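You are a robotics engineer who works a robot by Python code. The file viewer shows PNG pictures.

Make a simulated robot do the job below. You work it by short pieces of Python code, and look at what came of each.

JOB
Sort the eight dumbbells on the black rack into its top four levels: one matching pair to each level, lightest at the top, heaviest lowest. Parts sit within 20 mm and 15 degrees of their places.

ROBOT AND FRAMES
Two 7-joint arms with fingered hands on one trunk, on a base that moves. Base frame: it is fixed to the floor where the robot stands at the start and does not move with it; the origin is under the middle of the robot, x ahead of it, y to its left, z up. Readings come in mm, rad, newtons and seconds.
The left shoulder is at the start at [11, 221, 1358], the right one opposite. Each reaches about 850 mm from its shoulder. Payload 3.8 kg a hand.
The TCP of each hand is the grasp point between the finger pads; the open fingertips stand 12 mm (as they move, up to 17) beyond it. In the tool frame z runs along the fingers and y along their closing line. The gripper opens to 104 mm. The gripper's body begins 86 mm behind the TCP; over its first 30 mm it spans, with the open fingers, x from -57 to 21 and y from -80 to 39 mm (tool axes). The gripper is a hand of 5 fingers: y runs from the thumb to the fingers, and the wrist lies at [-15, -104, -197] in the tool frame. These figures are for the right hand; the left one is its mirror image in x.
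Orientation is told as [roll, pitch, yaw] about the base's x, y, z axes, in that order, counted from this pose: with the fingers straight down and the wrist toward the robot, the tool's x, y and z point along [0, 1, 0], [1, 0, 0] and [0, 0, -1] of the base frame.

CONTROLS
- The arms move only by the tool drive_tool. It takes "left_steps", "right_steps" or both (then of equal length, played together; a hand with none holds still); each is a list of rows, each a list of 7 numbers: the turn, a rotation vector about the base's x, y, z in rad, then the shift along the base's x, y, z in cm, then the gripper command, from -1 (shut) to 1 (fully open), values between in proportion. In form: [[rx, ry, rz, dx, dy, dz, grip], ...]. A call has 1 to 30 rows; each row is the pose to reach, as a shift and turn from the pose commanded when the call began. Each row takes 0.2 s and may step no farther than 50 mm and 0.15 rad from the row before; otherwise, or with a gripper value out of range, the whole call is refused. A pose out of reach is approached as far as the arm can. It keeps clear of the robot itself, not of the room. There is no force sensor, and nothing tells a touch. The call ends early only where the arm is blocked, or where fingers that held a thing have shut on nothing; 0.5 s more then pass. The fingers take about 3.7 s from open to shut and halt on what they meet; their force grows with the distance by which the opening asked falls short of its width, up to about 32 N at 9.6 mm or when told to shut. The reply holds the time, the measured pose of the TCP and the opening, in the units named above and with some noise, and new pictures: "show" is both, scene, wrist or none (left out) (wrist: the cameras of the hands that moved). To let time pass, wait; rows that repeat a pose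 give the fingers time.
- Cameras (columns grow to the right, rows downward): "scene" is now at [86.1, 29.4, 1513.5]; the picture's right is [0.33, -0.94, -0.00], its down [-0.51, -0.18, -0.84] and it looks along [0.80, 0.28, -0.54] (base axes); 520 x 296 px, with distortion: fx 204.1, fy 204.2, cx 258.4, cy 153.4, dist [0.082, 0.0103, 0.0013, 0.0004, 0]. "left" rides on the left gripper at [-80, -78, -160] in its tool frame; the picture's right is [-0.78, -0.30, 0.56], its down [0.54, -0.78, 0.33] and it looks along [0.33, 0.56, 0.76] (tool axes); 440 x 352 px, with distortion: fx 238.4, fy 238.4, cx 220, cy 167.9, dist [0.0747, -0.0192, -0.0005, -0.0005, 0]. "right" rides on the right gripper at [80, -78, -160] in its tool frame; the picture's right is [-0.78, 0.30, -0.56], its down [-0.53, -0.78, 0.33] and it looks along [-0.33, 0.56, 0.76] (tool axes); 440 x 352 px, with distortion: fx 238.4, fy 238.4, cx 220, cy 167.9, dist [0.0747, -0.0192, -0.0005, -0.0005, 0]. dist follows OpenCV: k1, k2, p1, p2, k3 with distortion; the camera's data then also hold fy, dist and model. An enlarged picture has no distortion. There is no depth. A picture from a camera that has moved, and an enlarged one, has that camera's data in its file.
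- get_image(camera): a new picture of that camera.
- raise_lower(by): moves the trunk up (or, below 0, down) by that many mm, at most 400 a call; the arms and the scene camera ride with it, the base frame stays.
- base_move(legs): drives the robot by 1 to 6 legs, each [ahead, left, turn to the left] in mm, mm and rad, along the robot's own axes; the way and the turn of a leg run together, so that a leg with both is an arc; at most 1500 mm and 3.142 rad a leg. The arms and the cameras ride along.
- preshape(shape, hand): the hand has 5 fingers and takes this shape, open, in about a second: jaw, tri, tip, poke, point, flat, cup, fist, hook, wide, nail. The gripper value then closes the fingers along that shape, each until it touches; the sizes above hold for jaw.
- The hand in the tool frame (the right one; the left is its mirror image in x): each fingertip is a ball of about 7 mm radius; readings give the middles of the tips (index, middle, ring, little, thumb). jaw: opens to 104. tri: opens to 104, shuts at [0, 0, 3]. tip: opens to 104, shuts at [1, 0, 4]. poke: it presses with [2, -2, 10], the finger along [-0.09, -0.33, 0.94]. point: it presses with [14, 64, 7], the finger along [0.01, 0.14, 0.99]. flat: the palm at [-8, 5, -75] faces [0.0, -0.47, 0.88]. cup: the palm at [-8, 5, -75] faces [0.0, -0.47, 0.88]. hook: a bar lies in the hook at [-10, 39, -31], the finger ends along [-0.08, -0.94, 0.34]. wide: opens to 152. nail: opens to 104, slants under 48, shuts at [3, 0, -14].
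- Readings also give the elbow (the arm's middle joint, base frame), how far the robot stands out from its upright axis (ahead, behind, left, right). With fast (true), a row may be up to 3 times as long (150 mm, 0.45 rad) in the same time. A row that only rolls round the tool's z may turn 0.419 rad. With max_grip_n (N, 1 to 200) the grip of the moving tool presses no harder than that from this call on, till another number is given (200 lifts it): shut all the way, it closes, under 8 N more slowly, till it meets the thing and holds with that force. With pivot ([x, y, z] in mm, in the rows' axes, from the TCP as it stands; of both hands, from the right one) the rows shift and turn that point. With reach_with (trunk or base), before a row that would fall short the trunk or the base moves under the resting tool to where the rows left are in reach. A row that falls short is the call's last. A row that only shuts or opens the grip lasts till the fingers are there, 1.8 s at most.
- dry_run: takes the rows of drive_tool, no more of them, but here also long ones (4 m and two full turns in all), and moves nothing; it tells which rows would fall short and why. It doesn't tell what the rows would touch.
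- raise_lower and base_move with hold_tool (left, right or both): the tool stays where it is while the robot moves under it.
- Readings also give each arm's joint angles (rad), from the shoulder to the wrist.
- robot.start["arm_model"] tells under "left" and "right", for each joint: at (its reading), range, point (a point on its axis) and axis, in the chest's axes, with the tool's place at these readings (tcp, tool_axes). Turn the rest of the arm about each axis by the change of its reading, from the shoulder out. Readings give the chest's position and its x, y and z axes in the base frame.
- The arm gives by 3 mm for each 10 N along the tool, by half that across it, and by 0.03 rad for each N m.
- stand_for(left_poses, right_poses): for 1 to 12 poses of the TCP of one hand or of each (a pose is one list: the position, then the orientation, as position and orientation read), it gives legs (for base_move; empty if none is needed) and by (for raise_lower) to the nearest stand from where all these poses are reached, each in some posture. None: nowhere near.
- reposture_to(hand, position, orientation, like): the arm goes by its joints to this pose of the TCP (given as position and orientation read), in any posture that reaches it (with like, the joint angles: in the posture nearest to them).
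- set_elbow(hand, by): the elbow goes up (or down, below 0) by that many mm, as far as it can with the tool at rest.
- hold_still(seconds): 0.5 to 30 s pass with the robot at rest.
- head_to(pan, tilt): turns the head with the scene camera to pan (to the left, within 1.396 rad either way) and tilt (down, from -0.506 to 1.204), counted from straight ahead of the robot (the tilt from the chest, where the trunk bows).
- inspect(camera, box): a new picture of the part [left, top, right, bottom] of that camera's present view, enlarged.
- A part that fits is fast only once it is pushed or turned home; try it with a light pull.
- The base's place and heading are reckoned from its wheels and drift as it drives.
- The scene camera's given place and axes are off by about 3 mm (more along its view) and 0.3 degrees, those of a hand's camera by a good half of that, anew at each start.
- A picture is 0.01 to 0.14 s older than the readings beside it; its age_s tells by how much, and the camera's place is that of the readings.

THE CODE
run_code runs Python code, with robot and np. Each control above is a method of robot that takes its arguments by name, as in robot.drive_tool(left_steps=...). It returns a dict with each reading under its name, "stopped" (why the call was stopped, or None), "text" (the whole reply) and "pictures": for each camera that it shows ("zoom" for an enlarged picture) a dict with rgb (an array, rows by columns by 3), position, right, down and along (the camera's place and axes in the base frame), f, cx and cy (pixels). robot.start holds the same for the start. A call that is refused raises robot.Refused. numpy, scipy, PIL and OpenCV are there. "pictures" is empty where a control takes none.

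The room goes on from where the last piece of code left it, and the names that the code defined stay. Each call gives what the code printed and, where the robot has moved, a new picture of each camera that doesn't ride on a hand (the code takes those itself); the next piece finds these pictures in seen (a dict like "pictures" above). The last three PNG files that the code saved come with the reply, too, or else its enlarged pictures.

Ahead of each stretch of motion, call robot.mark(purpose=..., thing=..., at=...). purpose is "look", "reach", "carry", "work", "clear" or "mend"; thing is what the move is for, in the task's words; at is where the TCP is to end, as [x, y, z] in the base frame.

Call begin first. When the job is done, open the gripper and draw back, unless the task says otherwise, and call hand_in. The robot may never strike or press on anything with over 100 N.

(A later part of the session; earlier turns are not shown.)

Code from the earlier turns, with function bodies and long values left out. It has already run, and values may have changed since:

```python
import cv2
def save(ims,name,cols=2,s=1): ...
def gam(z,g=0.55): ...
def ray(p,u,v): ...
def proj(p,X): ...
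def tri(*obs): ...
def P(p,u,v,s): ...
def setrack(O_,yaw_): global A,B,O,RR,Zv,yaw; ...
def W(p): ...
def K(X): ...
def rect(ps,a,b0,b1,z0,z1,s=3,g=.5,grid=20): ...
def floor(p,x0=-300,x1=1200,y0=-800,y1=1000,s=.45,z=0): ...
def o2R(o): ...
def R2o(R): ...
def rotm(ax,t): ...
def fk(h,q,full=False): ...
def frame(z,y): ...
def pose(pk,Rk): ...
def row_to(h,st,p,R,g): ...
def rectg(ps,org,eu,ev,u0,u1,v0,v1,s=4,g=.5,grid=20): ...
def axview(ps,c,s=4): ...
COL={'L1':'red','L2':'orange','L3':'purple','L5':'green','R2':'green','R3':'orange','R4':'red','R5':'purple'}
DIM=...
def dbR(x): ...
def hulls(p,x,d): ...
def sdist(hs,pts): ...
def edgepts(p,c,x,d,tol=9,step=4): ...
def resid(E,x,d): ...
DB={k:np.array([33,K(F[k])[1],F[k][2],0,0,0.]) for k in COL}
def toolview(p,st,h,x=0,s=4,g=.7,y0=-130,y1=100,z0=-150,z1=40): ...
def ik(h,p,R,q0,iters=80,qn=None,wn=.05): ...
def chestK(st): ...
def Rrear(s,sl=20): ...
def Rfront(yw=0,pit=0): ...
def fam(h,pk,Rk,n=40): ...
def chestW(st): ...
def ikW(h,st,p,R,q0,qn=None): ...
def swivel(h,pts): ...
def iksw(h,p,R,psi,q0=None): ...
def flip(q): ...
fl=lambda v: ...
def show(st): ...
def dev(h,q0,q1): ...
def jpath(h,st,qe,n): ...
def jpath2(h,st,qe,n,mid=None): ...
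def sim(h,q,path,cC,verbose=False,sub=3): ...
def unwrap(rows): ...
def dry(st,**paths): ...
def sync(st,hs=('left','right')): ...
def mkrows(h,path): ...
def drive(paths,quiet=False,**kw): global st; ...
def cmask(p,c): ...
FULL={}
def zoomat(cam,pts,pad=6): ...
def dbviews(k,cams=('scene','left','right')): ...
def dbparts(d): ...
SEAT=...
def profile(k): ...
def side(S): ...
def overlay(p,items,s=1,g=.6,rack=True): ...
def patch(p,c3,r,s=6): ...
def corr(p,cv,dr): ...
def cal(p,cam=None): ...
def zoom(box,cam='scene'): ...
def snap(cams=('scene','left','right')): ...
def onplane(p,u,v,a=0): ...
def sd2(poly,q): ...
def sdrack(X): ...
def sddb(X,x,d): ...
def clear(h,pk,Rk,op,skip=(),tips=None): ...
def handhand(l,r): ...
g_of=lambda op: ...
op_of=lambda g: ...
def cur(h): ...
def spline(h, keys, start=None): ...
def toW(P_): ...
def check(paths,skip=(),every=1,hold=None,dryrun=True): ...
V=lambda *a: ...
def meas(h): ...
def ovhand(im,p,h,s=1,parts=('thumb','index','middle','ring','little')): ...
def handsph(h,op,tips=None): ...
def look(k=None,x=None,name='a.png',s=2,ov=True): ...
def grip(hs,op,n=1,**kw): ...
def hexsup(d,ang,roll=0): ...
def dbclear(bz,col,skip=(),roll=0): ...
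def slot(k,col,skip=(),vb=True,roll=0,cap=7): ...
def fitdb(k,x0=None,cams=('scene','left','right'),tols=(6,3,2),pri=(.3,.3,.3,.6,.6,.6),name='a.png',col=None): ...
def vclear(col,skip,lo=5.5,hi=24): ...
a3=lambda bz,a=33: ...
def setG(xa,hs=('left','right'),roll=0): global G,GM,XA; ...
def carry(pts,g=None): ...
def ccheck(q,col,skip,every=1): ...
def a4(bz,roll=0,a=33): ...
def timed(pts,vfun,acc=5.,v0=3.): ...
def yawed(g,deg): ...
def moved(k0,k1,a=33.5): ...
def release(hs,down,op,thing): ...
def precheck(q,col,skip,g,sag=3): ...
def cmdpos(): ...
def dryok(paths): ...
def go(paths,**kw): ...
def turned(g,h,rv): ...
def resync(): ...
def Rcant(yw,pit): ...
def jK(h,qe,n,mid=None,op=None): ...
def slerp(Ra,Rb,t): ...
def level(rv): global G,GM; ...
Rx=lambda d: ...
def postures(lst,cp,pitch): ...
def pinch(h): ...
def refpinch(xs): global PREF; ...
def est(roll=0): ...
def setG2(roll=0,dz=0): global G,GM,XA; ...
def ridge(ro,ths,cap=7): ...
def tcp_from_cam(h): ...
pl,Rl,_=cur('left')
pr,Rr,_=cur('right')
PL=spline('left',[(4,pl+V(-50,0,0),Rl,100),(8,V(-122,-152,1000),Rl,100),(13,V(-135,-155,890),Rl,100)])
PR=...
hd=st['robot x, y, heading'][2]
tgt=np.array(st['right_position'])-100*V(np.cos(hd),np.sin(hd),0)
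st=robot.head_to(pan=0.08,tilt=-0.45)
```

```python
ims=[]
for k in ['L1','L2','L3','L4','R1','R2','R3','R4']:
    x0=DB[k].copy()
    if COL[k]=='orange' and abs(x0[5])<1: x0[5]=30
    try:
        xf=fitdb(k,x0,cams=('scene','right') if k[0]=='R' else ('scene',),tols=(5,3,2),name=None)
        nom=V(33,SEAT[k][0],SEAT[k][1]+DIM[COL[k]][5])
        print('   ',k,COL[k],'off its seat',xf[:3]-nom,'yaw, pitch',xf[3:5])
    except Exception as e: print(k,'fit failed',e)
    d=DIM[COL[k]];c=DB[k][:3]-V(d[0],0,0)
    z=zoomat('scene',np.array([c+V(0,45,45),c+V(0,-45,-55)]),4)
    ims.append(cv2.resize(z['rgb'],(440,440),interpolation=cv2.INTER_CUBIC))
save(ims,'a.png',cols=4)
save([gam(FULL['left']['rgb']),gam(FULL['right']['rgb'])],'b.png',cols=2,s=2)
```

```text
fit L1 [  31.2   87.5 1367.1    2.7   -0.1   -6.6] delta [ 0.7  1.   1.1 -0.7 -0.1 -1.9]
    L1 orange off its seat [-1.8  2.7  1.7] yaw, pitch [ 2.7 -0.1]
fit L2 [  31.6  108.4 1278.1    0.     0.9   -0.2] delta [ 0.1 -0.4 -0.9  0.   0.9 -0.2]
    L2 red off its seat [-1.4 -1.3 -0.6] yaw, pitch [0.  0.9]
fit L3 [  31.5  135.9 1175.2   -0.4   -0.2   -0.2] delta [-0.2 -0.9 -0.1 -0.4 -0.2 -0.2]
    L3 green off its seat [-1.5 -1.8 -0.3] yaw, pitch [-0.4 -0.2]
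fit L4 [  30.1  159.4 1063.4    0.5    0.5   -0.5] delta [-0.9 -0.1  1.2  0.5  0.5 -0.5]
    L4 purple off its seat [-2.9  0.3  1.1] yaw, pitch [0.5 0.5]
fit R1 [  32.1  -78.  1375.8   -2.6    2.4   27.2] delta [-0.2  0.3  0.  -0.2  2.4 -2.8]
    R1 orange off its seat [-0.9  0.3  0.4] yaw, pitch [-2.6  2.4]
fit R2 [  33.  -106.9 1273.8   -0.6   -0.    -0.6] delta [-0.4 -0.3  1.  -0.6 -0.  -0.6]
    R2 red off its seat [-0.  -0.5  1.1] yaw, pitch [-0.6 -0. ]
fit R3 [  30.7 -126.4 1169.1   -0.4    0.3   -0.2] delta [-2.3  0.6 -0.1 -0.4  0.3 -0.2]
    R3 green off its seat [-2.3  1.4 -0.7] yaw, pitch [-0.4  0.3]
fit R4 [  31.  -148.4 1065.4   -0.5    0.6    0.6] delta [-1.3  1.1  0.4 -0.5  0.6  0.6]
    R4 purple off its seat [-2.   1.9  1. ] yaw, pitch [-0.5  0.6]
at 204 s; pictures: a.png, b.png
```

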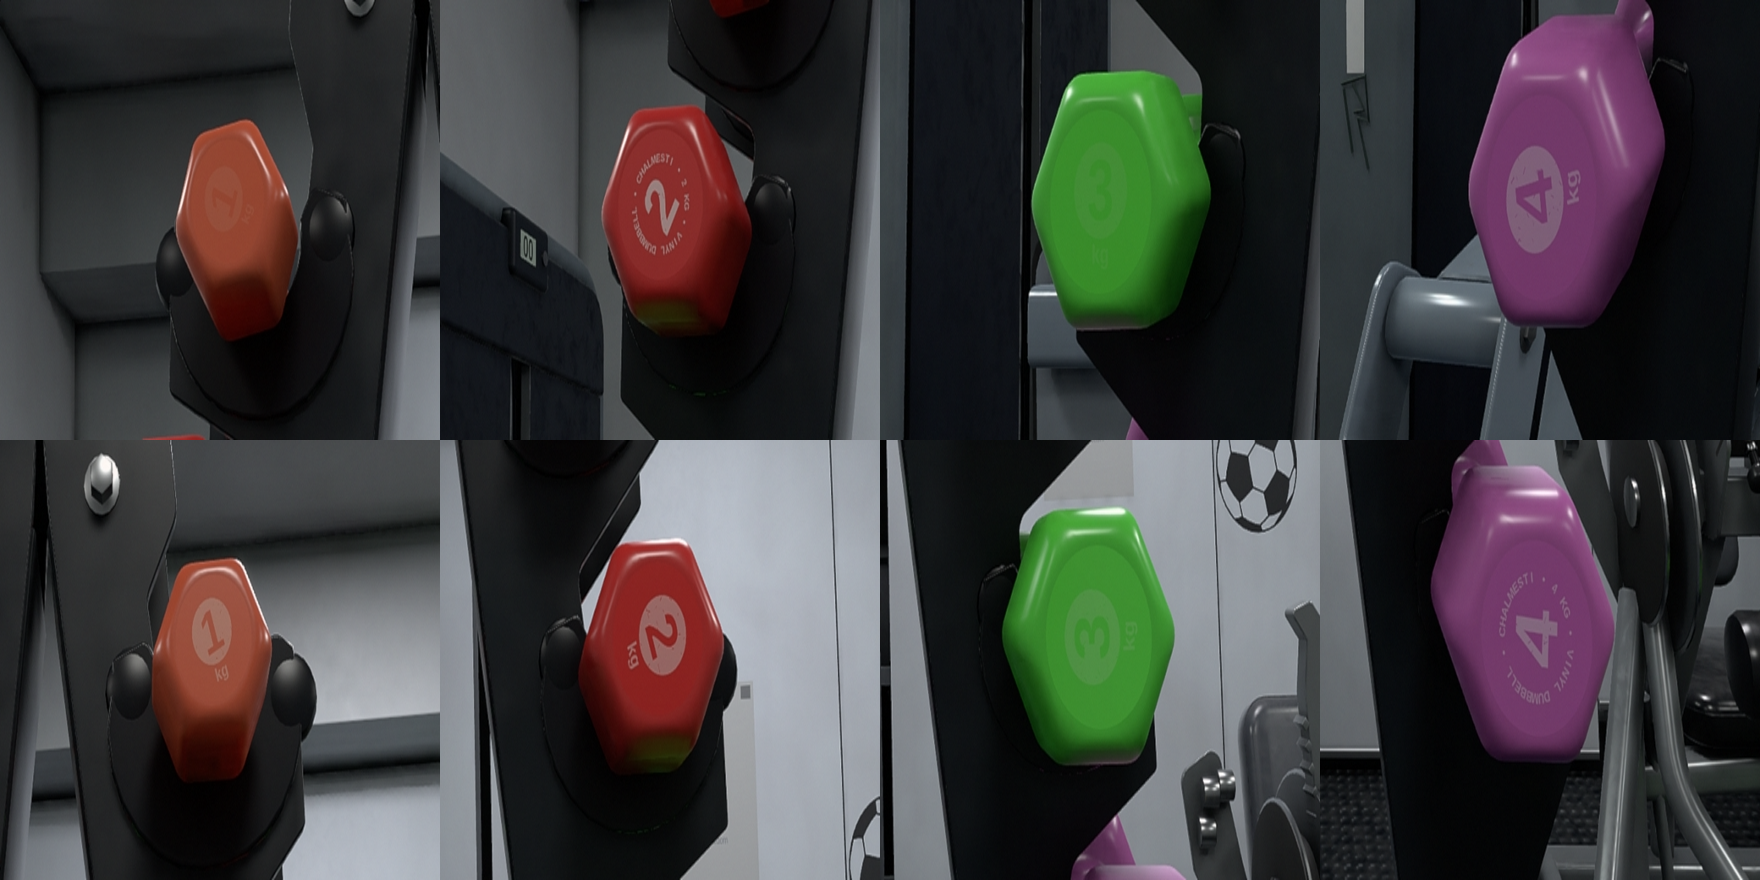

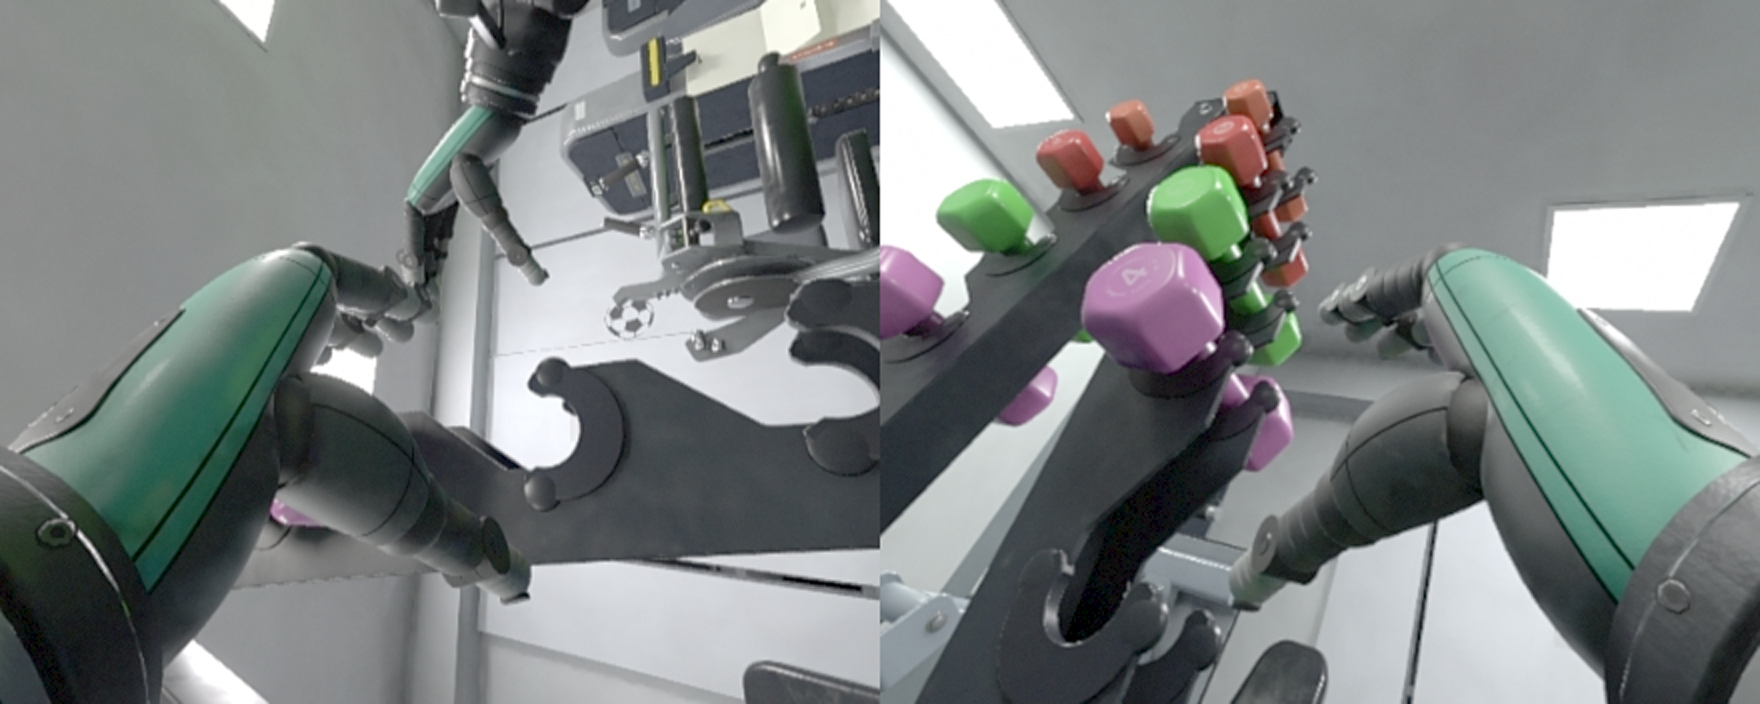

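Request:
hand_in()

```text
Handed in.
```

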